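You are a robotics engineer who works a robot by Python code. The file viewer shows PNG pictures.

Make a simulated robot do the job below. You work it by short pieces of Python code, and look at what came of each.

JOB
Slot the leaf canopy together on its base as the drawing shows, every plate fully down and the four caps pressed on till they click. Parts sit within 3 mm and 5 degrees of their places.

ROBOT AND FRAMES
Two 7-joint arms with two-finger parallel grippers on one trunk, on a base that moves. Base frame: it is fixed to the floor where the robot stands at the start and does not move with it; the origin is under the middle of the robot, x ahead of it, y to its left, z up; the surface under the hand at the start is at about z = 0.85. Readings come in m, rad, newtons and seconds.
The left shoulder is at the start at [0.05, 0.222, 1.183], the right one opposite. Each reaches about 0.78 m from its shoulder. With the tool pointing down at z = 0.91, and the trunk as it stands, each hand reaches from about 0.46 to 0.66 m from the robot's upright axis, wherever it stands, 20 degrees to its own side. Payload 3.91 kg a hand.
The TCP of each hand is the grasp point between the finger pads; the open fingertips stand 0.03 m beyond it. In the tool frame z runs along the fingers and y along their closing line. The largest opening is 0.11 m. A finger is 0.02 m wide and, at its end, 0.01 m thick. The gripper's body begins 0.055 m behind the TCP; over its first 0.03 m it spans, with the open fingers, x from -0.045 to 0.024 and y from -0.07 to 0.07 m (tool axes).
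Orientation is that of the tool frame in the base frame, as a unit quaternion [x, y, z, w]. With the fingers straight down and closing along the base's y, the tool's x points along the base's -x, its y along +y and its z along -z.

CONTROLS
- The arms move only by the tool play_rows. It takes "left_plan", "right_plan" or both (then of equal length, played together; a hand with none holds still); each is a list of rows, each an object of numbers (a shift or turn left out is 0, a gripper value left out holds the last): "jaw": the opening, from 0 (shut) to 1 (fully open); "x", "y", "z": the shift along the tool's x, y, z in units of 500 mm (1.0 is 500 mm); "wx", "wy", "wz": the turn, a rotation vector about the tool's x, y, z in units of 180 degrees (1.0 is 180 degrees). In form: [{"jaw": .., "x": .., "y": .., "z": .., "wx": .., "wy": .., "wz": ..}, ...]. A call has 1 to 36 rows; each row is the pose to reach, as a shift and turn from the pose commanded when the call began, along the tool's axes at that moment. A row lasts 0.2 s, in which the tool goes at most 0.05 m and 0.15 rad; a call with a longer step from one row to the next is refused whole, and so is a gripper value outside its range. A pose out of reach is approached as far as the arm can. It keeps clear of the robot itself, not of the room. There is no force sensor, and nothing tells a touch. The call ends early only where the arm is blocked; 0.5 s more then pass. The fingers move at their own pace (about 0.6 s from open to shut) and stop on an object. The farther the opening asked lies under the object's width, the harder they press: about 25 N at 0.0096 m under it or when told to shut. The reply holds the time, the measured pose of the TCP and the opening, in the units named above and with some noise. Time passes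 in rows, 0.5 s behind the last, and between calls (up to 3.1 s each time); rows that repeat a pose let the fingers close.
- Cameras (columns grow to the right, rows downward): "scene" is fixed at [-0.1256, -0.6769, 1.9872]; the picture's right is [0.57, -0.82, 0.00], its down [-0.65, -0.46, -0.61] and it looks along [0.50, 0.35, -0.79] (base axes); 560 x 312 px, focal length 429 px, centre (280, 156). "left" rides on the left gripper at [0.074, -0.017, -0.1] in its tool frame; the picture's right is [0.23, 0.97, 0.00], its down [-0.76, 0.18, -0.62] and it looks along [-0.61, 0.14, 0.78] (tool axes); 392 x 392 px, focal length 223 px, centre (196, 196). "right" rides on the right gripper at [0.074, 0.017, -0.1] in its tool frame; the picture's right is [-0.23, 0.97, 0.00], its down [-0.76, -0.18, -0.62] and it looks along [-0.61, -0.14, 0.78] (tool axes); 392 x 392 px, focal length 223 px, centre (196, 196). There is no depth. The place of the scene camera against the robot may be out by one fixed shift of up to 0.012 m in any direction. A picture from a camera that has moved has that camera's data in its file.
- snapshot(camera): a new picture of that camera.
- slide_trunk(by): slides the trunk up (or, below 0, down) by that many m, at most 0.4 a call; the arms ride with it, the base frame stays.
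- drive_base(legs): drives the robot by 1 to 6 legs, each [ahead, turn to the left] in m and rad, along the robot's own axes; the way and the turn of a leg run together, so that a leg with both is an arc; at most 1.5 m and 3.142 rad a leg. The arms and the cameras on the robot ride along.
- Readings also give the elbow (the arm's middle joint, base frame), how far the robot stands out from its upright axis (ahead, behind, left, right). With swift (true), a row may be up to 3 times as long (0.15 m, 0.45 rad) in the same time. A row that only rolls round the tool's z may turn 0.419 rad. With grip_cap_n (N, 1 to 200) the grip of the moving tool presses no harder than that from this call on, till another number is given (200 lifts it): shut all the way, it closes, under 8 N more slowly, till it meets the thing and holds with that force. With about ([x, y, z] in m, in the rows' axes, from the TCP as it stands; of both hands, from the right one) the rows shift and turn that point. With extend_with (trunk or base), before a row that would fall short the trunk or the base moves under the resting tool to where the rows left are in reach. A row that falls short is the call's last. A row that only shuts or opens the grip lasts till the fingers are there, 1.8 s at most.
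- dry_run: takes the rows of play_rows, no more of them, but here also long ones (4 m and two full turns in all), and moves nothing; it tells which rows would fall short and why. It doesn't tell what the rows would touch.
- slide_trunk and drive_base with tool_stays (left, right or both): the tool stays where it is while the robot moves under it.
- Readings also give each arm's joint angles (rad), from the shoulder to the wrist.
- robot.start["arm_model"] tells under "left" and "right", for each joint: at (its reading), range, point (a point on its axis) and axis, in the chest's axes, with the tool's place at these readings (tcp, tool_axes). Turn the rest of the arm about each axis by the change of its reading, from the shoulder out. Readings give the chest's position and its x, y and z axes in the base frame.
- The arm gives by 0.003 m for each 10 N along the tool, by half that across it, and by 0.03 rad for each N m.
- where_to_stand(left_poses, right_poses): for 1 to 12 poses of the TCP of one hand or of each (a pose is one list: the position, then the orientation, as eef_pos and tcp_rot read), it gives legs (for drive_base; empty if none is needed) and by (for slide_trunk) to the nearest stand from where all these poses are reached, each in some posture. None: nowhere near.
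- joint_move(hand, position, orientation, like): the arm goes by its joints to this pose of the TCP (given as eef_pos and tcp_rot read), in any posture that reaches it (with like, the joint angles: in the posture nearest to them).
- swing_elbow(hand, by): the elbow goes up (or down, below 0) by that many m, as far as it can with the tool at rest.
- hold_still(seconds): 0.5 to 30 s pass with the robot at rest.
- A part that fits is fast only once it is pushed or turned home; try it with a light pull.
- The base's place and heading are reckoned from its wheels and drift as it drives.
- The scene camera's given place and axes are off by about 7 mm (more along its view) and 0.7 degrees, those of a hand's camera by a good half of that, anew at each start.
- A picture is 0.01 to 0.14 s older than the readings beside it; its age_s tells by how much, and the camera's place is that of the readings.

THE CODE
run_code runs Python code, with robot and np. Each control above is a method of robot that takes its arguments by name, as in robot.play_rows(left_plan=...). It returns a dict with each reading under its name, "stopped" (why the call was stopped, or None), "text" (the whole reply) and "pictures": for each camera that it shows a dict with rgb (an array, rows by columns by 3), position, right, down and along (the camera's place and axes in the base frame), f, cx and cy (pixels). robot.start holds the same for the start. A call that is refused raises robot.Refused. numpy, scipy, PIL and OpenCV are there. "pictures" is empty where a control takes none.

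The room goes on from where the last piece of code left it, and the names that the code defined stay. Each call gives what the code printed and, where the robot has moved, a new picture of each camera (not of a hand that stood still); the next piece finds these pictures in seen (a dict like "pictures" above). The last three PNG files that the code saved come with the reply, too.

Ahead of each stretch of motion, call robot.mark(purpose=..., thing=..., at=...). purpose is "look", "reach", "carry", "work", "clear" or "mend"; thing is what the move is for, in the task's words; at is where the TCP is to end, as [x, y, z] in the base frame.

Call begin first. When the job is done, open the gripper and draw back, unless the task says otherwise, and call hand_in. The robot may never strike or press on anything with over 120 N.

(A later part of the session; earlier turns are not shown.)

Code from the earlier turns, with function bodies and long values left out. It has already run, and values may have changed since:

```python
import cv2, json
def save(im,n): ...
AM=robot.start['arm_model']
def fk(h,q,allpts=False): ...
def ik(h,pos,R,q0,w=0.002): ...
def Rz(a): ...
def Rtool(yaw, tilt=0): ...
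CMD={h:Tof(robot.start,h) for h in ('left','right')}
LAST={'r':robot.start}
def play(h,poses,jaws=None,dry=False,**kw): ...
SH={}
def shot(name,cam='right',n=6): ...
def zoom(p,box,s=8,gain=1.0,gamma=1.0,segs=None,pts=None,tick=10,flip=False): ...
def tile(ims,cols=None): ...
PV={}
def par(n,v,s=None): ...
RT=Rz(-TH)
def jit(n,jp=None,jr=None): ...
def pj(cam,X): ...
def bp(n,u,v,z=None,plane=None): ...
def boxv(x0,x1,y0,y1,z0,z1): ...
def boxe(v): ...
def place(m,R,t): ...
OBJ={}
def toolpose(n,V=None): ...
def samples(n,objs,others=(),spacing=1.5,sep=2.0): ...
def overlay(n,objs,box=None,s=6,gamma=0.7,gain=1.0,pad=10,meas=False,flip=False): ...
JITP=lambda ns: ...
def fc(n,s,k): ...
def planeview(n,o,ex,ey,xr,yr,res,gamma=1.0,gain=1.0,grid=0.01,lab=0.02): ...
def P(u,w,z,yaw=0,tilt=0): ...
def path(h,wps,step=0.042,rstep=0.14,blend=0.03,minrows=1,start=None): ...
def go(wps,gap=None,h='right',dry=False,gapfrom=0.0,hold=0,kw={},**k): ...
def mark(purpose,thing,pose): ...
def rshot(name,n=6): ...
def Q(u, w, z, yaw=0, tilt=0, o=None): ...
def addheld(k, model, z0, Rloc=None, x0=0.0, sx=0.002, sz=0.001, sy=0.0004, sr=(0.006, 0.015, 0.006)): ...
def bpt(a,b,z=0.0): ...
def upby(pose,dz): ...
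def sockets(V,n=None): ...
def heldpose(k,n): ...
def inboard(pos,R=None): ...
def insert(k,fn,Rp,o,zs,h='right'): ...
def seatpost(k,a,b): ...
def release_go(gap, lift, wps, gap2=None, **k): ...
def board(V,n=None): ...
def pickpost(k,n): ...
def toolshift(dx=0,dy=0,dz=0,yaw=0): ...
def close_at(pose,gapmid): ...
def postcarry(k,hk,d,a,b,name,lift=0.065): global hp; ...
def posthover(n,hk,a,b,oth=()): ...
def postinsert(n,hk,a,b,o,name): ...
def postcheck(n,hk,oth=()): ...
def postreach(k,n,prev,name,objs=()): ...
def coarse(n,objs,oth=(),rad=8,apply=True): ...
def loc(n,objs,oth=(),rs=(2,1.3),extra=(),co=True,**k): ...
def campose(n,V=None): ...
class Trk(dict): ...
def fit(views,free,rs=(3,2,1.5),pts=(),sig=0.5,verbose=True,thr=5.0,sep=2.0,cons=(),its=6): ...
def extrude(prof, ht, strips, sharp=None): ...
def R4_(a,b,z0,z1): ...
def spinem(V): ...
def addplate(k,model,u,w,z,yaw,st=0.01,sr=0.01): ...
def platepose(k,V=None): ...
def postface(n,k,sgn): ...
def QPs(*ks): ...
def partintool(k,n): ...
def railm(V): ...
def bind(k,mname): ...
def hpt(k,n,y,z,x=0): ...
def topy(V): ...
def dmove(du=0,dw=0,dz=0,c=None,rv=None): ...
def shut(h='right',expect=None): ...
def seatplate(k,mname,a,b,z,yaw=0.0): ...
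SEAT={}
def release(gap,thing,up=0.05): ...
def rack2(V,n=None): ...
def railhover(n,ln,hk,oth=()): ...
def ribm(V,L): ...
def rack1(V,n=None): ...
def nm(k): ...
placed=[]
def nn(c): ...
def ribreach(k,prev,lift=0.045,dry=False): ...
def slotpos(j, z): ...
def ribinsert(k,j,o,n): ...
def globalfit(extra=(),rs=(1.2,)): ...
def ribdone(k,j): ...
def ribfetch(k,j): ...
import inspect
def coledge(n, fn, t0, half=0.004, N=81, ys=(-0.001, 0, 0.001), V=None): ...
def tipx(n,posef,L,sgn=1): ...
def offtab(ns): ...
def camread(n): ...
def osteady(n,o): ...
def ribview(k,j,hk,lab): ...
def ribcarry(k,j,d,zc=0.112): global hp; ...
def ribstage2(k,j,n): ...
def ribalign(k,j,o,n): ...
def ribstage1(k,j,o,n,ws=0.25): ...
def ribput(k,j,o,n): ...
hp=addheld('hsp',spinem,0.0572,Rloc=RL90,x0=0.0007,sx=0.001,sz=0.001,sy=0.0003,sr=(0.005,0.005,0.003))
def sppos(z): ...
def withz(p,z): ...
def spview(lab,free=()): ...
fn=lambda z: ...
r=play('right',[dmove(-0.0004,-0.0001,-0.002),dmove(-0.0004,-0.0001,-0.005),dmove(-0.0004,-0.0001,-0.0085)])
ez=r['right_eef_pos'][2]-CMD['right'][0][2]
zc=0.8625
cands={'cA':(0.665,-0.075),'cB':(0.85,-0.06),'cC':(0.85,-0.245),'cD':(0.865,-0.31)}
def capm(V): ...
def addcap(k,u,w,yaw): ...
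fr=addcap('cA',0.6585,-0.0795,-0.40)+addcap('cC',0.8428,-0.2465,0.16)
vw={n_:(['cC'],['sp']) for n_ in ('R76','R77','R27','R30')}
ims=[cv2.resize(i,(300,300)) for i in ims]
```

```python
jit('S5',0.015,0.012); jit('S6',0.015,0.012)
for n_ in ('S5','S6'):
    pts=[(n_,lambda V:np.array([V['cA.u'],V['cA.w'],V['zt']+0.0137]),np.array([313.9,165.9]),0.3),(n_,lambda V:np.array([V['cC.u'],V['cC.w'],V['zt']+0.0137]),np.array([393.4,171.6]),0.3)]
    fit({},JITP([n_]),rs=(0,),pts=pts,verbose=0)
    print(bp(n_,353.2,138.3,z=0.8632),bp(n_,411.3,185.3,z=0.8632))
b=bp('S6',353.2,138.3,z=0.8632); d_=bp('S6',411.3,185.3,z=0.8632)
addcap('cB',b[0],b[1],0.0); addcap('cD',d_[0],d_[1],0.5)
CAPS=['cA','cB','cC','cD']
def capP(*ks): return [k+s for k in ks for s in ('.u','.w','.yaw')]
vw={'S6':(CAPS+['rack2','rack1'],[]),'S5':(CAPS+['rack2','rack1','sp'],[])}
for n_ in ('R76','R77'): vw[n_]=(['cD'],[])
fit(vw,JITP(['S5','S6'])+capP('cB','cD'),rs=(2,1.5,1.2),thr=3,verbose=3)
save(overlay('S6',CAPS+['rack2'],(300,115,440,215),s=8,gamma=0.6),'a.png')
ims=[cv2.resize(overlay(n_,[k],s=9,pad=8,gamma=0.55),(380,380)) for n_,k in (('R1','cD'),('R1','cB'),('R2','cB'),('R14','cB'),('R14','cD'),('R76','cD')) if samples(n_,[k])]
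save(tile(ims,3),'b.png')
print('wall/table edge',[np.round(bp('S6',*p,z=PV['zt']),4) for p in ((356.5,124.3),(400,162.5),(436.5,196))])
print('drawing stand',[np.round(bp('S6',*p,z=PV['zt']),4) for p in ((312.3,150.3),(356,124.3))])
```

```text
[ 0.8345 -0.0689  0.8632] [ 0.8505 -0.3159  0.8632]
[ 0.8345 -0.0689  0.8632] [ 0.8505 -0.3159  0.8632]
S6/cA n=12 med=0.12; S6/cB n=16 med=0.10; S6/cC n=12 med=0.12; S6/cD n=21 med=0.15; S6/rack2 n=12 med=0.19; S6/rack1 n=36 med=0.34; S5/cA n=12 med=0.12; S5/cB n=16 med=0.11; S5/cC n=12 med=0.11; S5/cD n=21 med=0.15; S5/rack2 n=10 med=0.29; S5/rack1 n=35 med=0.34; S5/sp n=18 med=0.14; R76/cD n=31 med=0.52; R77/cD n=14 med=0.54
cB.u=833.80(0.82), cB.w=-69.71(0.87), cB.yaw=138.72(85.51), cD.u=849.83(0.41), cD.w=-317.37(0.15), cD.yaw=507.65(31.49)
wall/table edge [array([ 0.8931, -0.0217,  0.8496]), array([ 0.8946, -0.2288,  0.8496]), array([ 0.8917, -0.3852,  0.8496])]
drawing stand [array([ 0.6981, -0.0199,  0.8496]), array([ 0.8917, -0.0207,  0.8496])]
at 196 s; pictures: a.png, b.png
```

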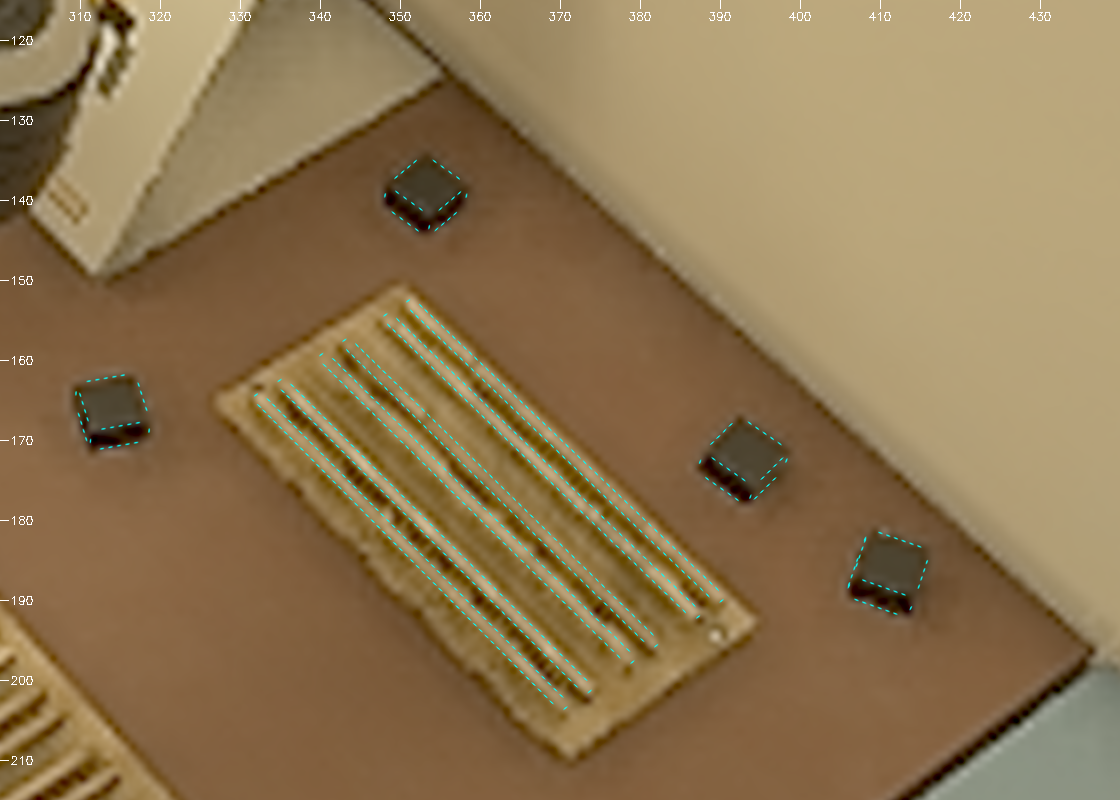

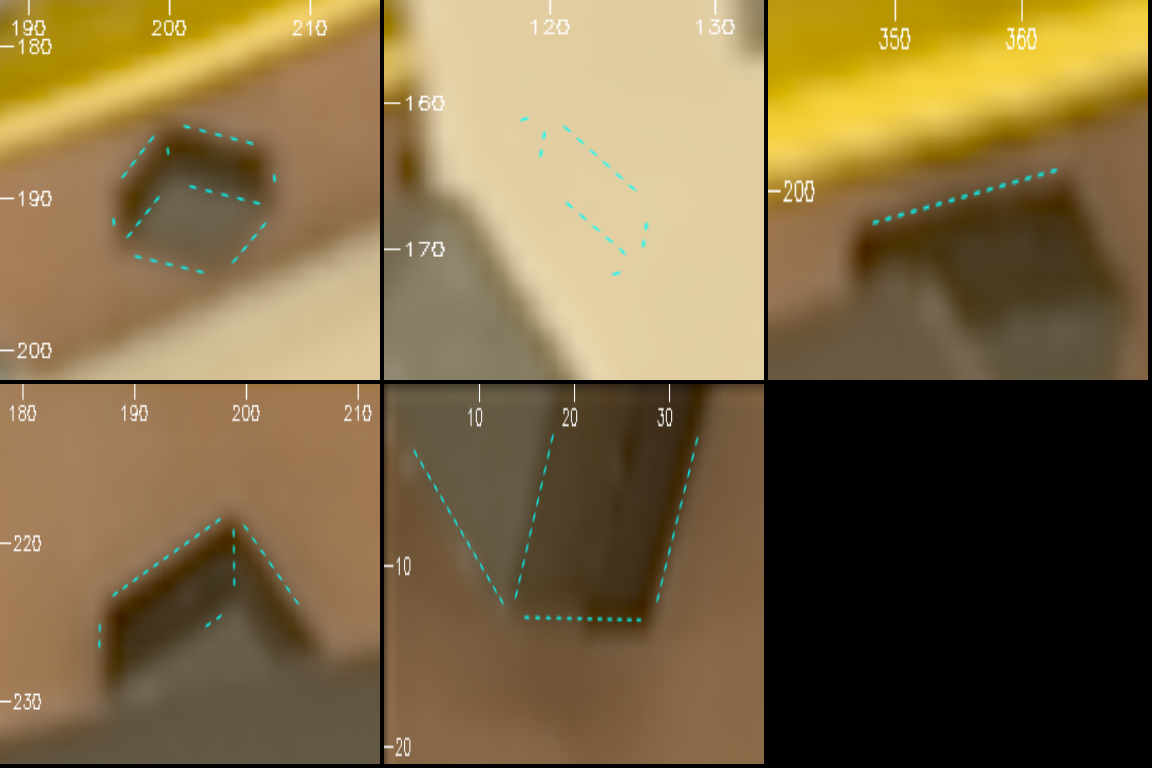

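```python
print({k:round(v*1000,2) for k,v in PV.items() if k.startswith('f.')})
n_='R76'; t,R=toolpose(n_)
for px in ((352,205),(35,255),(391,258),(4,305)):
    for z in (-0.055,):
        X=bp(n_,*px,plane=(t+R@np.array([0,0,z]),R[:,2])); print(px,'z',z,np.round(R.T@(X-t)*1000,1))
    X=bp(n_,*px,plane=(t+R@np.array([0.024,0,0]),R[:,0])); print(px,'x=24',np.round(R.T@(X-t)*1000,1))
m=AM['right']; print(np.round(m['point'],3),np.round(m['range'],2),m['tcp'])
r=LAST['r']; ch=np.array(r['chest position']); CA=np.array(r['chest axes']).T
T,Rt,pts=fk('right',np.array(r['right_joint angles']),True); print(np.round((RT@(ch[:,None]+CA@pts.T)).T,3),RT@(ch+CA@T))
def enh(n_,box,s=4):
    x0,y0,x1,y1=box; im=SH[n_]['fl'][y0:y1,x0:x1].astype(np.float32).mean(2); hp_=cv2.GaussianBlur(im,(0,0),1.2)-cv2.GaussianBlur(im,(0,0),10)
    return cv2.resize(np.dstack([np.clip(128+hp_*40,0,255).astype(np.uint8)]*3),None,fx=s,fy=s,interpolation=cv2.INTER_CUBIC)
save(tile([enh('R76',(0,60,140,260)),enh('R30',(0,60,140,260))],2),'a.png')
save(enh('S6',(0,0,560,312),2),'b.png')
print(r['text'])
```

```text
{'f.x': np.float64(9.47), 'f.z': np.float64(29.61), 'f.y': np.float64(0.96), 'f.x0': 9.5}
(352, 205) z -0.055 [ 22.1  55.  -55. ]
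(352, 205) x=24 [ 24.   53.7 -56.7]
(35, 255) z -0.055 [ 22.7 -55.8 -55. ]
(35, 255) x=24 [ 24.  -53.9 -56.3]
(391, 258) z -0.055 [-10.1  74.9 -55. ]
(391, 258) x=24 [ 24.   52.8 -75.1]
(4, 305) z -0.055 [ -8.4 -97.  -55. ]
(4, 305) x=24 [ 24.  -52.9 -74.5]
[[ 0.05  -0.158  0.   ]
 [ 0.05  -0.222  0.   ]
 [ 0.136 -0.211  0.021]
 [ 0.337 -0.203  0.079]
 [ 0.339 -0.287  0.122]
 [ 0.304 -0.464  0.199]
 [ 0.304 -0.464  0.144]] [[-1.15  2.97]
 [-0.4   2.57]
 [-2.57  2.57]
 [ 0.03  2.51]
 [-2.86  2.86]
 [-2.01  2.01]
 [-3.    3.  ]] [0.3038, -0.4639, 0.0092]
[[ 0.224 -0.013  1.189]
 [ 0.267 -0.061  1.189]
 [ 0.353 -0.077  1.174]
 [ 0.559 -0.094  1.141]
 [ 0.566 -0.001  1.155]
 [ 0.537  0.19   1.189]
 [ 0.537  0.19   1.134]] [0.5379 0.1905 0.9988]
clock: 195.9
left_eef_pos: [0.5219, 0.3793, 1.0205]
left_tcp_rot: [0.502, 0.73, -0.262, 0.381]
left_finger_gap: 0.11
left_joint angles: [1.126, 0.789, -1.051, 1.351, 2.11, -1.285, -1.213]
left_elbow: [0.1797, 0.5273, 1.1044]
right_eef_pos: [0.5712, 0.0023, 0.999]
right_tcp_rot: [-0.575, 0.818, 0.0, 0.003]
right_finger_gap: 0.0054
right_joint angles: [1.299, 0.887, -1.234, 1.92, 1.447, -1.74, 0.155]
right_elbow: [0.4987, -0.2741, 1.1418]
right joints allow a turn about the tool's z of: [2.793, -3.142]
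trunk travel left (down, up): [-0.428, 0.054]
robot x, y, heading: [0.1021, 0.0384, 0.383]
stands out: [0.587, 0.293, 0.492, 0.509]
chest position: [0.1013, 0.041, 1.189]
chest axes: [[0.9257, 0.3783, 0.0008], [-0.3783, 0.9257, -0.0004], [-0.0009, 0.0001, 1.0]]
at 196 s; pictures: a.png, b.png
```

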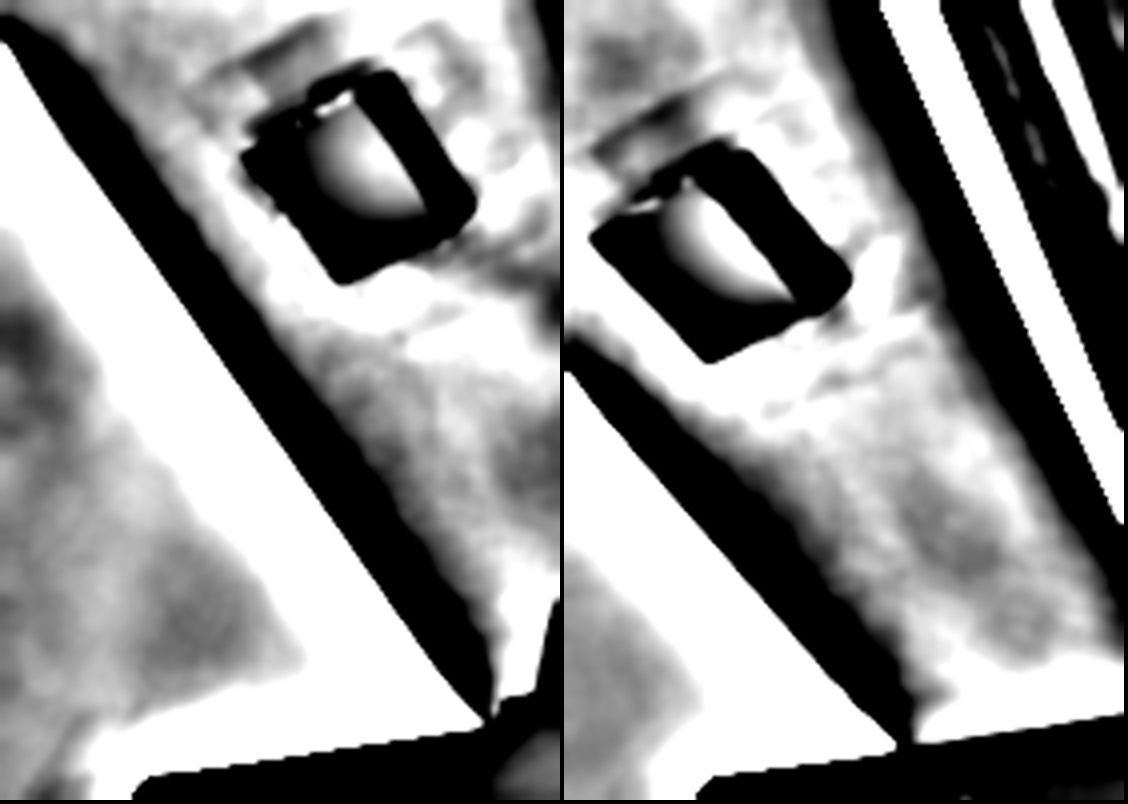

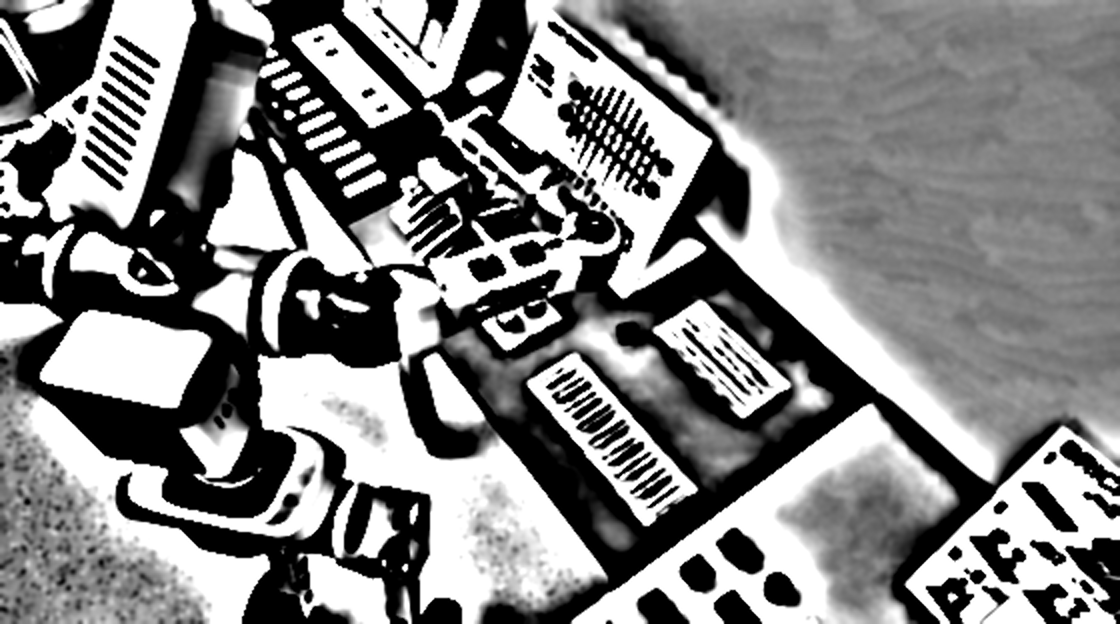

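```python
ims=[]
for n_ in ('L2','L3','L4','L6','L14','L44'):
    im=zoom(SH[n_],(0,0,392,392),s=1,gamma=0.7,tick=0)[::-1,::-1].copy(); cv2.putText(im,n_,(5,20),0,0.6,(0,255,255),1); ims.append(im)
save(tile(ims,3),'a.png')
save(tile([zoom(SH['S6'],(190,15,340,165),s=4,gamma=0.7),zoom(SH['S5'],(170,15,320,165),s=4,gamma=0.7),zoom(SH['S4'],(170,15,320,165),s=4,gamma=0.7),zoom(SH['S3'],(190,100,340,250),s=4,gamma=0.7)],2),'b.png')
```

```text
at 196 s; pictures: a.png, b.png
```

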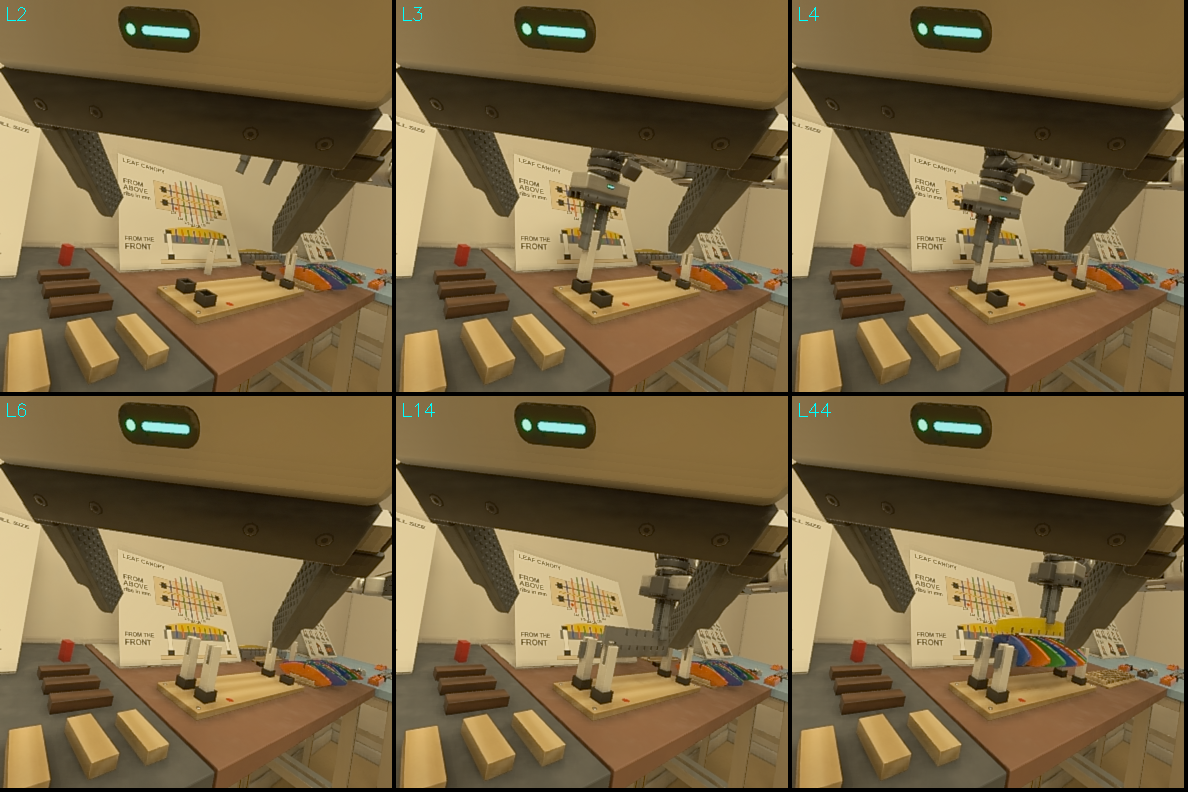

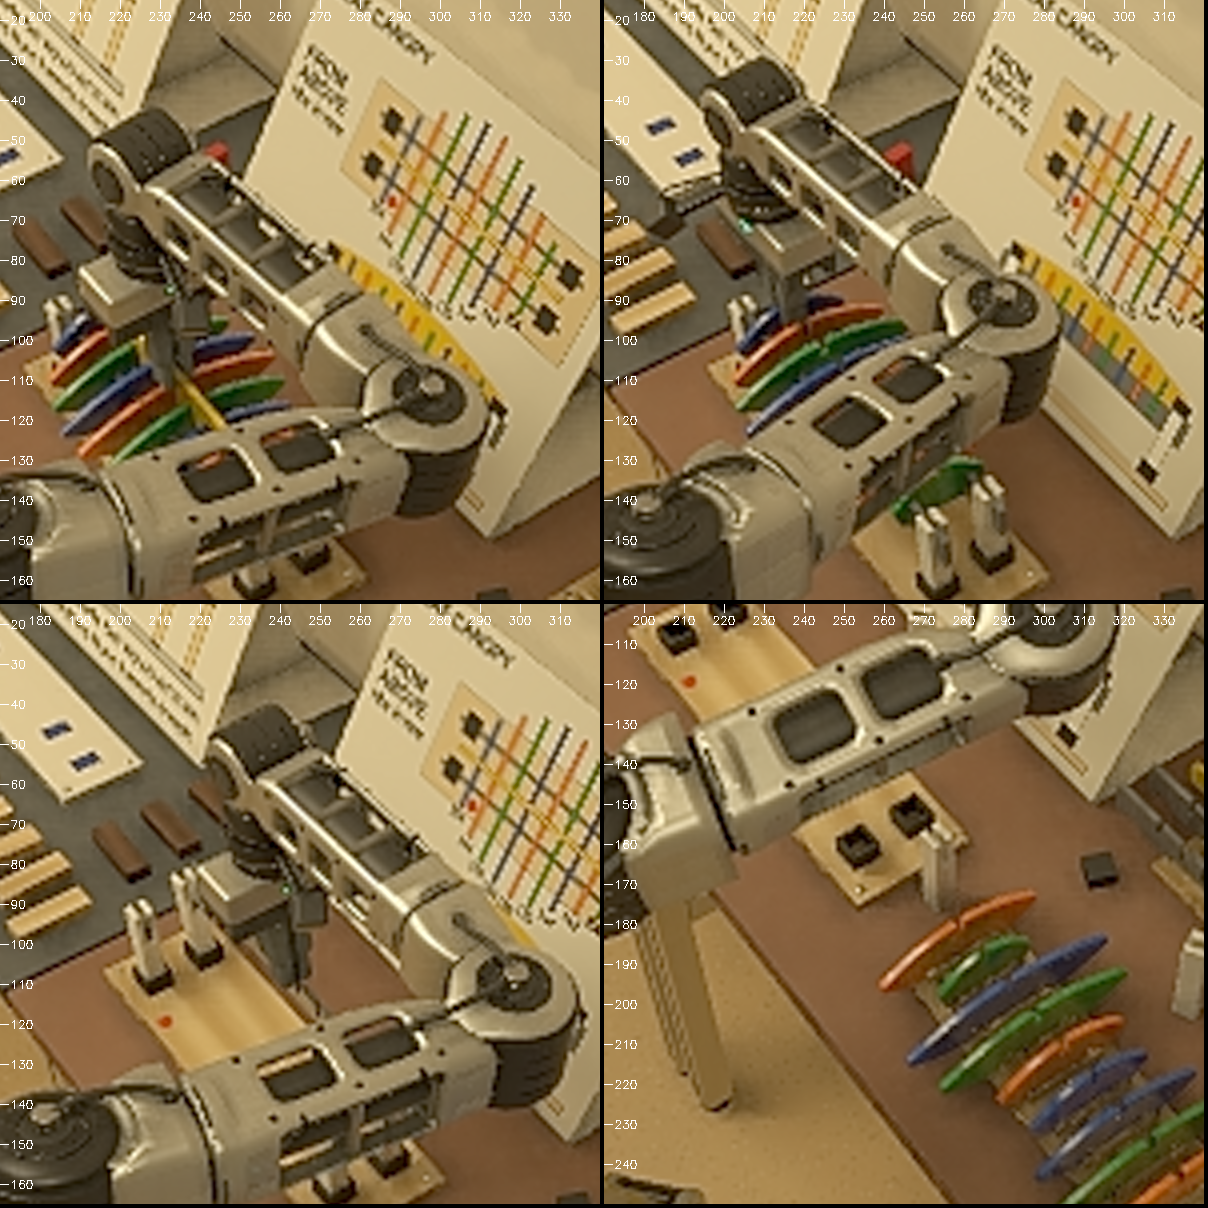

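```python
def gbody(t,R):
    bs=[boxv(-0.045,0.024,-0.055,0.055,-0.10,-0.055),boxv(-0.035,0.035,-0.035,0.035,-0.16,-0.10),boxv(0.06,0.095,-0.005,0.04,-0.135,-0.095)]
    return [b@R.T+t for b in bs]
ims=[]
for ln,rn,box in (('L4','R7',(140,130,240,250)),('L44','R78',(70,150,170,270)),('L3','R6',(140,140,240,260))):
    t,R=toolpose(rn); segs=np.concatenate([boxe(b) for b in gbody(t,R)]); uv=pj(campose(ln),segs)
    ims.append(zoom(SH[ln],box,s=4,gamma=0.7,flip=True)); ims.append(zoom(SH[ln],box,s=4,gamma=0.7,segs=uv,flip=True))
save(tile(ims[::2]+ims[1::2],3),'a.png')
```

```text
at 196 s; pictures: a.png
```

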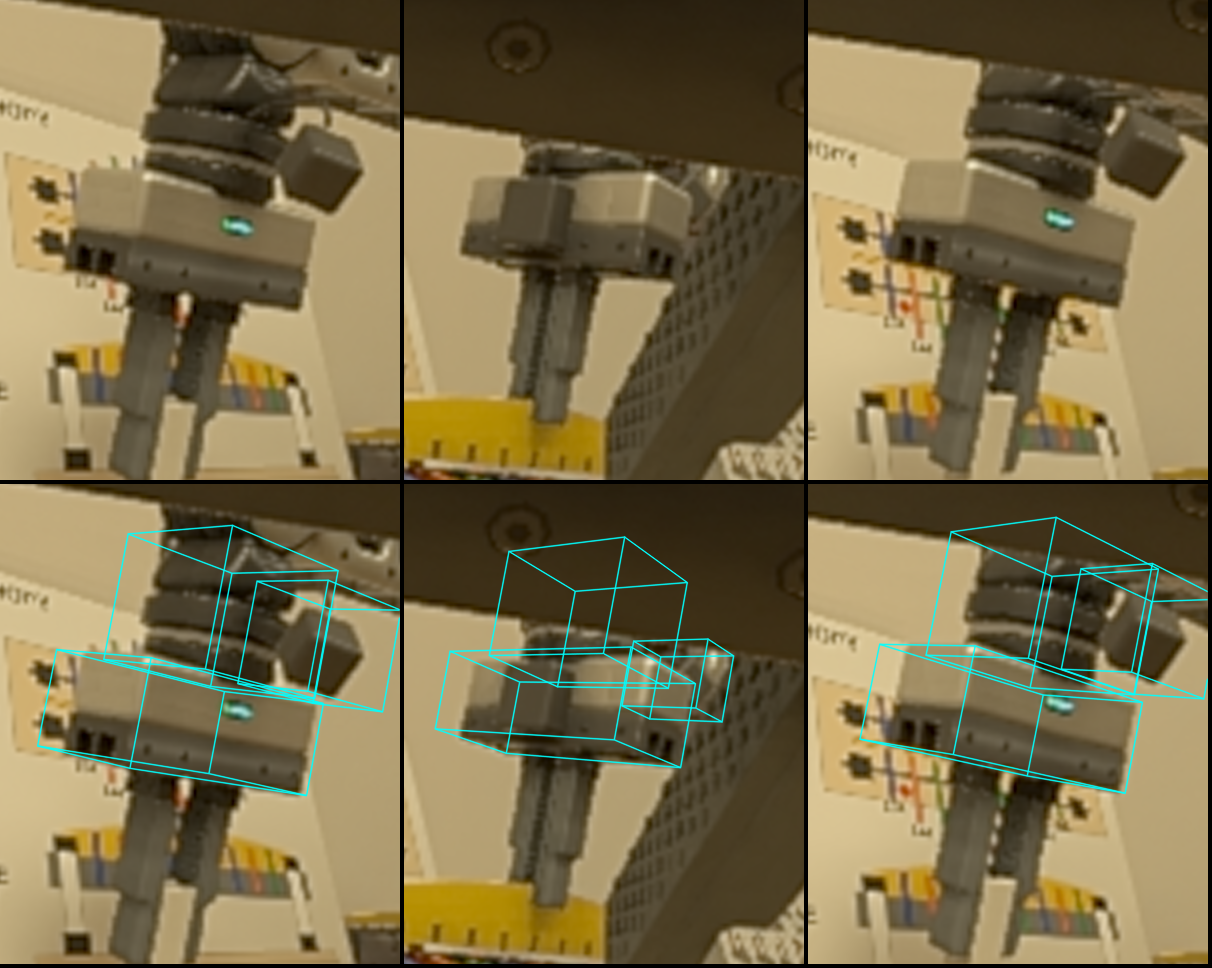

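```python
def gpts(gap):
    bs=[boxv(-0.024,0.024,-0.055,0.055,-0.095,-0.055),boxv(-0.045,0,-0.015,0.015,-0.095,-0.055),boxv(-0.033,0.033,-0.033,0.033,-0.16,-0.095),boxv(0.062,0.105,-0.002,0.04,-0.135,-0.09),boxv(-0.043,0.043,-0.043,0.043,-0.23,-0.16)]
    for s in (1,-1): bs+=[boxv(-0.01,0.01,gap/2,gap/2+0.01,0,0.03)*[1,s,1],boxv(-0.012,0.012,gap/2,gap/2+0.017,-0.055,0.008)*[1,s,1]]
    e=np.concatenate([boxe(b) for b in bs]); return np.concatenate([e[:,0]+(e[:,1]-e[:,0])*t for t in np.linspace(0,1,7)])
def dbox(X,lo,hi):
    d=np.maximum(np.array(lo)-X,X-np.array(hi)); return np.linalg.norm(np.maximum(d,0),axis=1)+np.minimum(d.max(1),0)
def dstand(X):
    d=np.stack([-0.0205-X[:,1],X[:,1]-0.40,(0.698+0.577*(X[:,2]-0.8496)-X[:,0])*0.866,X[:,2]-1.125],1); return np.linalg.norm(np.maximum(d,0),axis=1)+np.minimum(d.max(1),0)
def chest():
    r=LAST['r']; return np.array(r['chest position']),np.array(r['chest axes']).T
def simpath(ps,gap,q0=None,pr=True):
    ch,CA=chest(); q=np.array(LAST['r']['right_joint angles']) if q0 is None else q0; G_=gpts(gap); out=[]
    for p,R in ps:
        q,e=ik('right',CA.T@(p-ch),CA.T@R,q); X=(G_@R.T+p)@RT.T
        pts=(RT@(ch[:,None]+CA@fk('right',q,True)[2].T)).T
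        A=np.concatenate([pts[3]+(pts[5]-pts[3])*np.linspace(0,1,12)[:,None],pts[1]+(pts[3]-pts[1])*np.linspace(0,1,12)[:,None]])
        cl=[0.893-X[:,0].max(),dstand(X).min(),dstand(A).min()-0.05,X[:,2].min()-PV['zt'],dbox(X,(0.69,-0.30,0.84),(0.80,-0.10,0.865)).min(),dbox(X,(0.444,0.025,0.84),(0.632,0.356,0.979)).min()]
        out.append(np.r_[RT@p,np.array(cl),e,q])
    out=np.array(out)
    if pr:
        print('tcp | wall stand armstand table rack canopy ikerr | q')
        for a in out: print(np.round(a[:3],3),np.round(a[3:10]*1000).astype(int),np.round(a[10:],2))
    return q
def capgrasp(k,tilt,yaw,clr=0.0028,dy=0.0,fw=None,o=None):
    # true tool pose for gripping cap k ; dy shifts the hand along its closing axis
    R=Rtool(yaw,tilt); f=np.array([np.cos(yaw),np.sin(yaw),0]); fw=0.003*np.sin(tilt)/0.35 if fw is None else fw; fw=min(fw,0.004)
    tip=np.array([PV[k+'.u'],PV[k+'.w'],PV['zt']+clr+0.0095*np.sin(tilt)])+f*fw+R[:,1]*dy
    t=tip-0.03*R[:,2]
    return Q(*t,yaw,tilt,o=o)
OS=(np.array([-0.0005,0.0014,-0.0003]),np.eye(3))
GC=capgrasp('cC',np.radians(20),PV['cC.yaw'],o=OS)
def back(G,d,up=0): return (G[0]-d*G[1][:,2]+np.array([0,0,up]),G[1])
c=CMD['right']
wps=[upby(c,0.035),P(0.57,0.02,1.035,1.0,0.05),P(0.72,-0.20,0.975,0.3,0.3),back(GC,0.035),GC]
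ps=path('right',wps,blend=0.03); q=simpath(ps,0.04)
play('right',ps,dry=True)
```

```text
tcp | wall stand armstand table rack canopy ikerr | q
[0.537 0.193 1.015] [301 181 227 135 331   6   0] [ 1.33  0.87 -1.22  1.91  1.48 -1.78  0.16]
[0.544 0.16  1.03 ] [292 182 241 151 305  21   0] [ 1.34  0.99 -1.18  1.99  1.53 -1.79  0.23]
[0.551 0.12  1.032] [283 176 257 152 270  22   0] [ 1.32  1.14 -1.16  2.06  1.55 -1.76  0.3 ]
[0.559 0.08  1.033] [275 170 270 153 237  24   0] [ 1.3   1.3  -1.14  2.12  1.58 -1.72  0.34]
[0.567 0.04  1.034] [268 164 270 154 209  25   0] [ 1.29  1.46 -1.14  2.16  1.61 -1.67  0.36]
[0.582 0.003 1.03 ] [255 149 258 150 179  21   0] [ 1.27  1.6  -1.16  2.15  1.61 -1.59  0.34]
[ 0.604 -0.03   1.021] [237 127 239 140 150  29   0] [ 1.25  1.71 -1.2   2.11  1.59 -1.49  0.3 ]
[ 0.626 -0.063  1.012] [219 117 224 131 126  57   0] [ 1.24  1.79 -1.25  2.05  1.57 -1.4   0.27]
[ 0.649 -0.096  1.003] [201 116 214 122 111  85   0] [ 1.23  1.85 -1.3   1.98  1.57 -1.31  0.24]
[ 0.671 -0.128  0.995] [185 111 210 113  99 120   0] [ 1.22  1.88 -1.35  1.88  1.57 -1.22  0.22]
[ 0.694 -0.161  0.986] [167 120 211 104  89 154   0] [ 1.22  1.9  -1.4   1.78  1.58 -1.14  0.2 ]
[ 0.717 -0.193  0.975] [145 139 214  94  79 185   0] [ 1.22  1.89 -1.45  1.65  1.61 -1.07  0.18]
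[ 0.748 -0.213  0.959] [116 146 207  78  62 207   0] [ 1.22  1.82 -1.49  1.48  1.64 -1.01  0.13]
[ 0.781 -0.228  0.94 ] [ 85 153 199  59  44 230   0] [ 1.21  1.71 -1.52  1.28  1.69 -0.96  0.06]
[ 0.813 -0.243  0.921] [ 54 168 197  40  26 254   0] [ 1.18  1.59 -1.55  1.04  1.78 -0.92 -0.04]
[ 0.83  -0.247  0.897] [ 37 172 193  16  25 261   0] [ 1.13  1.48 -1.57  0.86  1.88 -0.87 -0.13]
[ 0.835 -0.246  0.883] [ 32 171 190   2  22 261   0] [ 1.1   1.43 -1.58  0.79  1.94 -0.85 -0.17]
17 every row is in reach
at 196 s; pictures: scene
```

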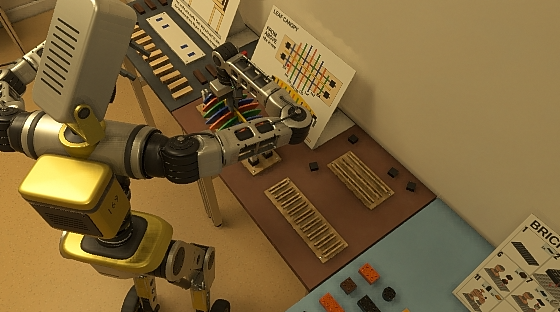

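```python
POSTAB={'FL':(1,1),'NL':(-1,1),'FR':(1,-1),'NR':(-1,-1)}
def capplace(pk,tilt,z,clr=0.0028):
    a,b=POSTAB[pk]; c=bpt(a*PV['s.a'],b*PV['s.b'],z); yaw=-0.007; R=Rtool(yaw,tilt)
    tip=c+[min(0.004,0.003*np.sin(tilt)/0.35),0,clr+0.0095*np.sin(tilt)]; return Q(*(tip-0.03*R[:,2]),yaw,tilt)
def summ(name,ps,gap,q):
    ch,CA=chest(); G_=gpts(gap); out=[]
    for p,R in ps:
        q,e=ik('right',CA.T@(p-ch),CA.T@R,q); X=(G_@R.T+p)@RT.T
        pts=(RT@(ch[:,None]+CA@fk('right',q,True)[2].T)).T
        A=np.concatenate([pts[3]+(pts[5]-pts[3])*np.linspace(0,1,12)[:,None],pts[1]+(pts[3]-pts[1])*np.linspace(0,1,12)[:,None]])
        out.append([0.893-X[:,0].max(),dstand(X).min(),dstand(A).min()-0.05,X[:,2].min()-PV['zt'],dbox(X,(0.69,-0.30,0.84),(0.80,-0.10,0.865)).min(),-e])
    print(name,len(ps),'min wall/stand/armstand/table/rack/-ikerr',np.round(np.min(out,0)*1000).astype(int),'q',np.round(q,2),'elbow',np.round(pts[3],3),'wrist',np.round(pts[5],3)); return q
t20,t14,t38=np.radians([20,14,38])
H1=capplace('FL',t20,0.093)
q1=summ('cC->FL',path('right',[upby(GC,0.04),P(0.70,-0.16,1.0,0.1,t20),P(0.58,0.02,1.035,0,t20),upby(H1,0.045),H1],start=GC),0.024,q)
GB=capgrasp('cB',t14,PV['cB.yaw'],dy=-0.012)
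q2=summ('FL->cB',path('right',[upby(H1,0.05),P(0.58,0.02,1.035,0,0.3),P(0.68,-0.11,0.99,0.14,t14),back(GB,0.04),GB],start=H1),0.06,q1)
H2=capplace('FR',t14,0.093)
q3=summ('cB->FR',path('right',[upby(GB,0.03),P(0.68,-0.10,0.99,0.1,t14),upby(H2,0.03),H2],start=GB),0.024,q2)
GD=capgrasp('cD',t38,PV['cD.yaw']-np.pi/2,dy=-0.004)
q4=summ('FR->cD',path('right',[upby(H2,0.04),P(0.70,-0.17,0.99,-0.6,0.5),back(GD,0.04),GD],start=H2),0.046,q3)
H3=capplace('NL',t38,0.093)
q5=summ('cD->NL',path('right',[upby(GD,0.04),P(0.70,-0.16,1.0,-0.5,0.5),P(0.58,0.02,1.035,-0.1,0.3),P(0.54,0.2,1.035,0,0.45),upby(H3,0.04),H3],start=GD),0.024,q4)
GA=capgrasp('cA',0,PV['cA.yaw'])
q6=summ('NL->cA',path('right',[upby(H3,0.05),P(0.55,0.15,1.035,0,0.3),P(0.60,-0.02,1.03,-0.3,0.1),back(GA,0.05),GA],start=H3),0.04,q5)
H4=capplace('NR',0,0.093)
q7=summ('cA->NR',path('right',[upby(GA,0.06),P(0.58,-0.03,1.02,-0.1,0),upby(H4,0.03),H4],start=GA),0.024,q6)
GD2=capgrasp('cD',np.radians(30),PV['cD.yaw']-np.pi/2,dy=-0.008)
summ('FR->cD 30',path('right',[upby(H2,0.04),P(0.70,-0.17,0.99,-0.6,0.5),back(GD2,0.04),GD2],start=H2),0.054,q3)
print(np.round(RT@GD[1],2))
```

```text
cC->FL 20 min wall/stand/armstand/table/rack/-ikerr [ 32 103 186  23  33   0] q [ 1.38  0.39 -1.37  1.5   1.04 -1.75  1.76] elbow [0.539 0.051 1.14 ] wrist [0.493 0.335 1.167]
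FL->cB 19 min wall/stand/armstand/table/rack/-ikerr [31  6 26  3 26  0] q [ 1.14  1.24 -1.4   1.    1.49 -1.07  0.37] elbow [ 0.529 -0.197  1.145] wrist [ 0.785 -0.089  1.068]
cB->FR 12 min wall/stand/armstand/table/rack/-ikerr [31  6 31 22 30  0] q [ 1.25  1.44 -1.3   2.33  1.26 -1.58  1.62] elbow [ 0.504 -0.242  1.176] wrist [0.512 0.047 1.173]
FR->cD 14 min wall/stand/armstand/table/rack/-ikerr [ 12  87 119   2  19   0] q [ 1.04  1.31 -1.53  0.77  1.09 -1.01  1.54] elbow [ 0.516 -0.218  1.142] wrist [ 0.783 -0.204  1.032]
cD->NL 22 min wall/stand/armstand/table/rack/-ikerr [ 13 101 133  23  31   0] q [ 1.4   0.27 -1.54  1.7   0.83 -1.92  2.05] elbow [0.523 0.084 1.139] wrist [0.381 0.335 1.136]
NL->cA 16 min wall/stand/armstand/table/rack/-ikerr [178  39 107   3  31   0] q [ 1.09  1.58 -1.48  1.74  1.51 -1.18  1.32] elbow [ 0.476 -0.274  1.183] wrist [ 0.658 -0.079  1.072]
cA->NR 9 min wall/stand/armstand/table/rack/-ikerr [178  52 116  23  30   0] q [ 1.25  1.44 -1.28  2.33  1.52 -1.58  1.62] elbow [ 0.504 -0.242  1.176] wrist [0.511 0.047 1.177]
FR->cD 30 14 min wall/stand/armstand/table/rack/-ikerr [ 10  93 138   3  22   0] q [ 1.06  1.3  -1.49  0.64  1.29 -1.02  1.32] elbow [ 0.519 -0.213  1.142] wrist [ 0.791 -0.229  1.048]
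[[-0.38  0.87  0.3 ]
 [ 0.69  0.49 -0.54]
 [-0.62  0.   -0.79]]
at 196 s; pictures: none, as the robot has not moved
```

```python
seatplate('ssp','spinem',0.0002,0.0,0.0807); placed.append('ssp')
release(0.016,'yellow spine',0.035)
c=CMD['right']
PRE_=back(GC,0.012)
wps=[upby(c,0.035),P(0.57,0.02,1.035,1.0,0.05),P(0.72,-0.20,0.975,0.3,0.3),back(GC,0.04),PRE_]
mark('reach','cap',GC)
go(wps,gap=0.04,gapfrom=1.0,blend=0.025)
def capview(k,oth=('rack2',),box=(100,60,300,240)):
    n=nn('R'); rshot(n,10); SH[n]['margin']=0.001
    o=loc(n,[k]+list(oth),thr=3)
    t,R=toolpose(n); cp=np.array([PV[k+'.u'],PV[k+'.w'],PV['zt']]); 
    low=(gpts(0.03)@R.T+t)[:,2].min()-PV['zt']
    print('cap in tool',np.round(R.T@(cp-t)*1000,2),'yaw err',round(((np.arctan2(-R[0,1],R[1,1])-PV[k+'.yaw']+np.pi/4)%(np.pi/2)-np.pi/4)*1000,1),'lowest finger corner mm',round(low*1000,2)); offtab([n])
    save(overlay(n,[k]+list(oth),box,s=5,gamma=0.6),'a.png')
    return o,n
o,n=capview('cC',('rack2','cD'),(0,0,392,250))
save(overlay(n,['cC','cD','rack2'],(0,0,392,250),s=3,gamma=0.6),'a.png')
```

```text
t=196.5 stopped None | meas(tab) [0.5384 0.1915 0.9945] err mm [ 1.03 -1.63  0.15] rot err mrad [-0.  -0.  -2.2] gap 0.016 q [1.292, 0.887, -1.237, 1.922, 1.44, -1.735, 0.157] chest [0.1018, 0.041, 1.1887]
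t=200.4 stopped None | meas(tab) [ 0.8319 -0.25    0.8939] err mm [ 0.66 -3.06 -0.87] rot err mrad [ 2.4 -1.5  0.4] gap 0.0399 q [1.121, 1.475, -1.569, 0.838, 1.911, -0.869, -0.157] chest [0.1025, 0.0422, 1.1893]
coarse [-1.   0.5]
R81/cC n=91 med=0.39; R81/rack2 n=847 med=0.14; R81/cD n=114 med=0.16

  jitter [-0.15  0.55  0.07  0.62 -0.48 -0.08]
R81 true minus cmd mm [ 0.71 -2.41 -1.01] mrad [ 3.2 -0.5  0.4]
cap in tool [ 4.47  0.89 45.44] yaw err 0.4 lowest finger corner mm 12.52
R81 [ 0.8312 -0.2469  0.8948] read-cmd [ 0.7 -3.1 -0.9] camread-cmd [ 0.9 -3.  -1.1] true-cam [-0.2  0.5  0.1] true-cmd [ 0.7 -2.4 -1. ] [0.1025, 0.0422, 1.1893] [0.1021, 0.0384, 0.383]
at 200 s; pictures: scene, right, a.png
```

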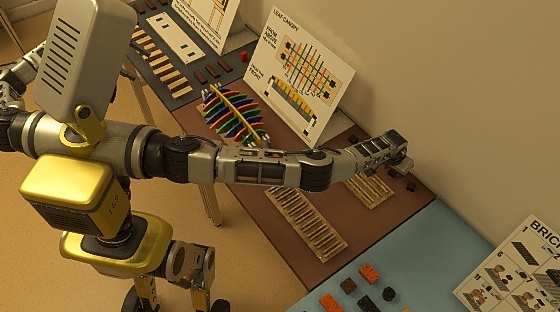

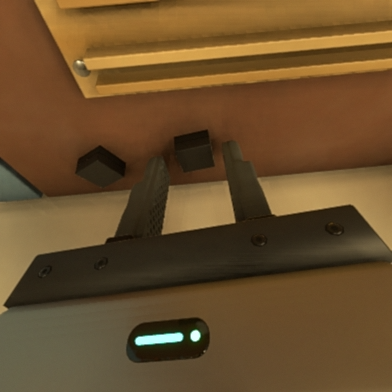

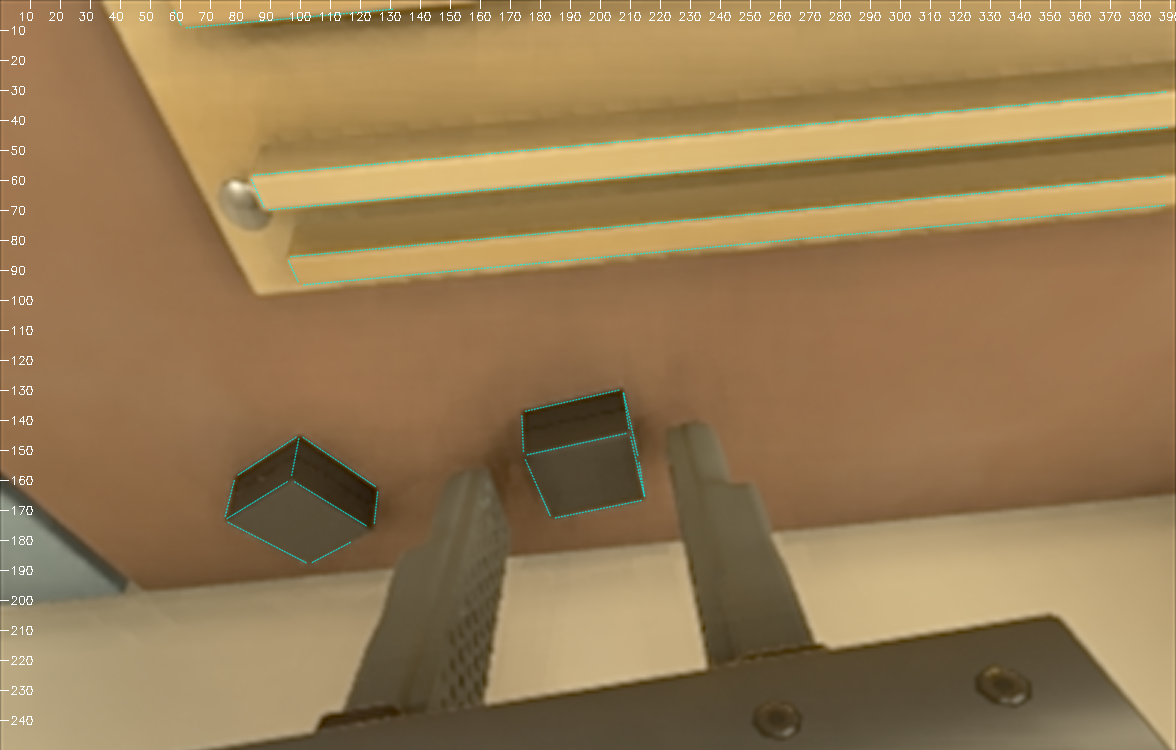

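```python
fit({n:(['cD'],['cC'])},capP('cD'),rs=(1.5,1.2),thr=3)
om=(np.array([o[0][0],0.7*o[0][1]+0.3*0.0012,0.0003]),np.eye(3))
GC=capgrasp('cC',t20,PV['cC.yaw'],o=om)
play('right',[back(GC,0.004),GC])
o,n=capview('cC',('rack2','cD'))
r=shut(expect=0.0235)
def capheld(k,oth=('rack2',)):
    global hp
    n=nn('R'); rshot(n,12); SH[n]['margin']=0.0006
    loc(n,list(oth),[k],thr=3)
    fit({n:([k],list(oth))},capP(k),rs=(2.5,1.5,1.2),thr=3)
    t,R=toolpose(n); cp=np.array([PV[k+'.u'],PV[k+'.w'],PV['zt']]); d=R.T@(cp-t); Rl=R.T@Rz(PV[k+'.yaw'])
    low=(gpts(0.024)@R.T+t)[:,2].min()-PV['zt']
    print('cap in tool',np.round(d*1000,2),'lowest finger corner',round(low*1000,2)); offtab([n])
    save(overlay(n,[k]+list(oth),(130,100,260,210),s=9,gamma=0.55),'a.png')
    return d,Rl,n
d,Rl,n=capheld('cC',('rack2','cD')); print(np.round(Rl,3))
```

```text
R81/cD n=114 med=0.13
cD.u=849.96(0.16), cD.w=-317.39(0.13), cD.yaw=499.98(16.41)
t=201.1 stopped None | meas(tab) [ 0.8366 -0.2476  0.8846] err mm [ 1.5  -2.    0.51] rot err mrad [ 4.1  1.  -1.2] gap 0.0399 q [1.094, 1.436, -1.571, 0.785, 1.946, -0.853, -0.185] chest [0.1026, 0.0422, 1.1893]
coarse [-0.5  2. ]
R82/cC n=96 med=0.37; R82/rack2 n=851 med=0.23; R82/cD n=123 med=0.17

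  jitter [-0.62  0.39 -0.86 -0.59 -1.11  0.69]
R82 true minus cmd mm [ 0.54 -1.71 -0.83] mrad [3.5 0.5 1.6]
cap in tool [ 4.54 -0.5  34.23] yaw err 1.6 lowest finger corner mm 2.01
R82 [ 0.8351 -0.2456  0.8841] read-cmd [ 1.5 -2.   0.5] camread-cmd [ 1.2 -2.1  0. ] true-cam [-0.6  0.4 -0.9] true-cmd [ 0.5 -1.7 -0.8] [0.1026, 0.0422, 1.1893] [0.1021, 0.0384, 0.383]
t=201.7 stopped None | meas(tab) [ 0.8367 -0.2476  0.8848] err mm [ 1.6  -1.97  0.71] rot err mrad [ 4.1  1.  -1.2] gap 0.0238 q [1.096, 1.436, -1.571, 0.785, 1.944, -0.853, -0.185] chest [0.1026, 0.0422, 1.1893]
coarse [0.  2.5]
R83/rack2 n=866 med=0.22; R83/cD n=131 med=0.20

  jitter [-0.54  0.43 -0.92 -0.79 -0.49  0.67]
R83 true minus cmd mm [ 0.71 -1.64 -0.72] mrad [3.3 0.9 1.5]
R83/cC n=81 med=0.16
cC.u=842.72(0.16), cC.w=-246.06(0.31), cC.yaw=161.50(23.06)
cap in tool [ 4.92 -0.07 34.2 ] lowest finger corner 2.13
R83 [ 0.8351 -0.2456  0.8841] read-cmd [ 1.6 -2.   0.7] camread-cmd [ 1.3 -2.1  0.2] true-cam [-0.5  0.4 -0.9] true-cmd [ 0.7 -1.6 -0.7] [0.1026, 0.0422, 1.1893] [0.1021, 0.0384, 0.383]
[[-0.94  -0.002 -0.342]
 [-0.004  1.     0.003]
 [ 0.342  0.005 -0.94 ]]
at 202 s; pictures: scene, right, a.png
```

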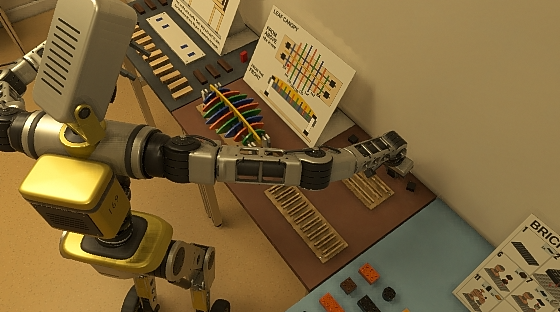

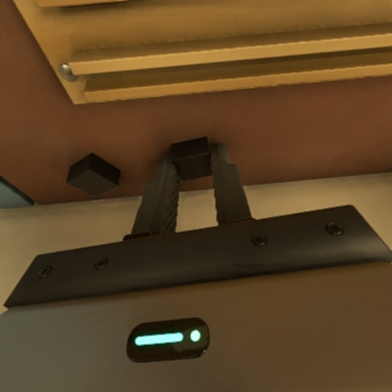

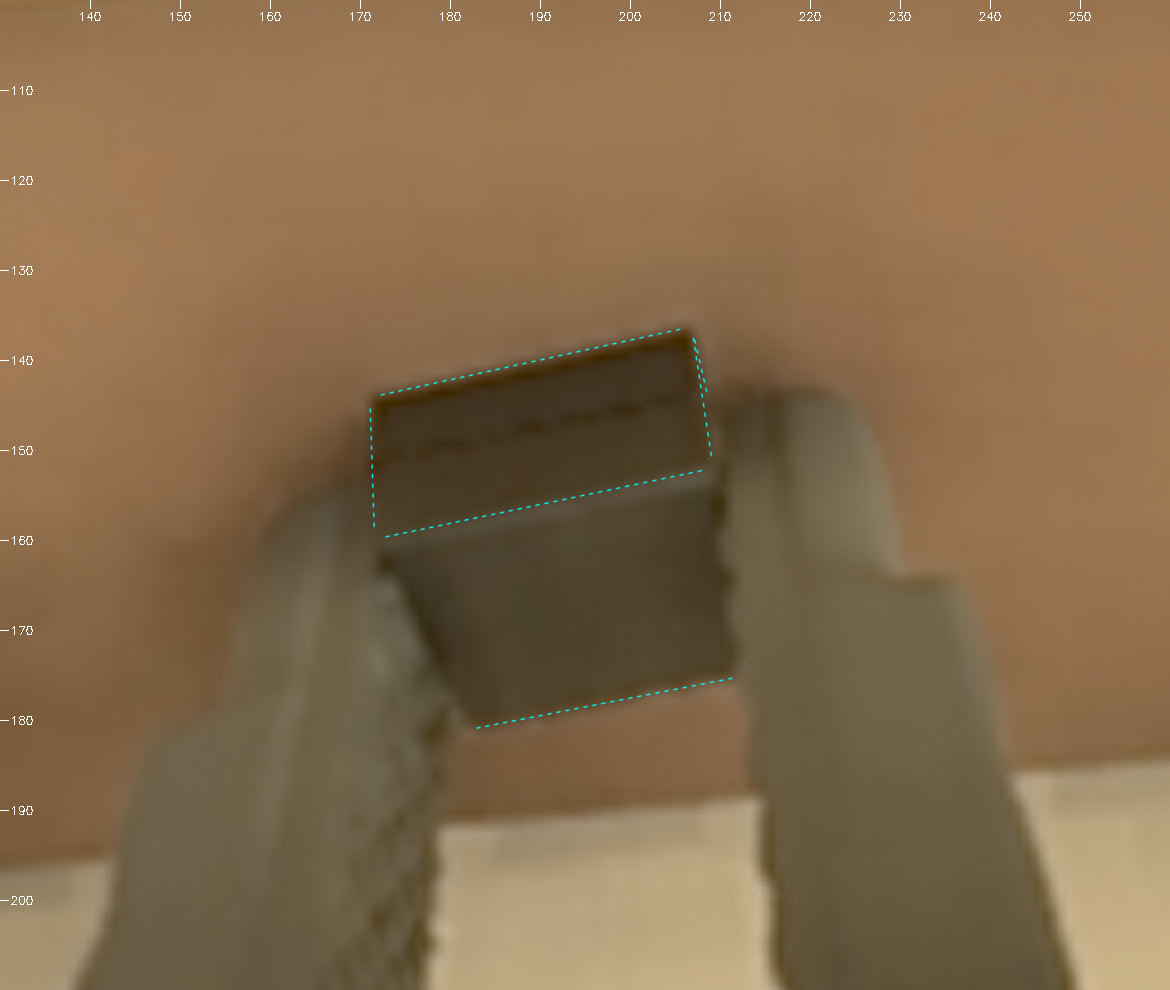

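```python
def postpose(pk,V=None):
    V=V or PV; return SEAT['q'+pk](V)
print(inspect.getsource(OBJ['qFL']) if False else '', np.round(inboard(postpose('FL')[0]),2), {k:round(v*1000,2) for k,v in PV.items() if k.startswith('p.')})
def capRl(Rl):
    # choose the cap's quarter turn whose y lies along the tool's y
    best=max(range(4),key=lambda i:(Rl@Rz(i*np.pi/2))[1,1]); return Rl@Rz(best*np.pi/2)
def holdcap(k,d,Rl):
    global hp
    hk='h'+k; hp=addheld(hk,capm,d[2],Rloc=capRl(Rl),x0=d[0],sx=0.0003,sz=0.0003,sy=0.0002,sr=(0.003,0.005,0.003)); PV[hk+'.y']=-0.0001; return hk
def posttop(pk,z):
    t,R=postpose(pk); p=t+R@np.array([0,0,PV['p.H']]); p[2]=bpt(0,0,z)[2]; return p
print([k for k in PV if k.startswith('p.')])
```

```text
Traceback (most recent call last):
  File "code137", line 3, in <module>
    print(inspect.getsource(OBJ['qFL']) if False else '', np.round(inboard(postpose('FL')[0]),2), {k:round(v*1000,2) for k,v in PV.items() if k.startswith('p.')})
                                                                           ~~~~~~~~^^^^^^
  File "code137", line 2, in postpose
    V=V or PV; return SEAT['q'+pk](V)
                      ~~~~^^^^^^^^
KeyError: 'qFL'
at 202 s; pictures: none, as the robot has not moved
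```

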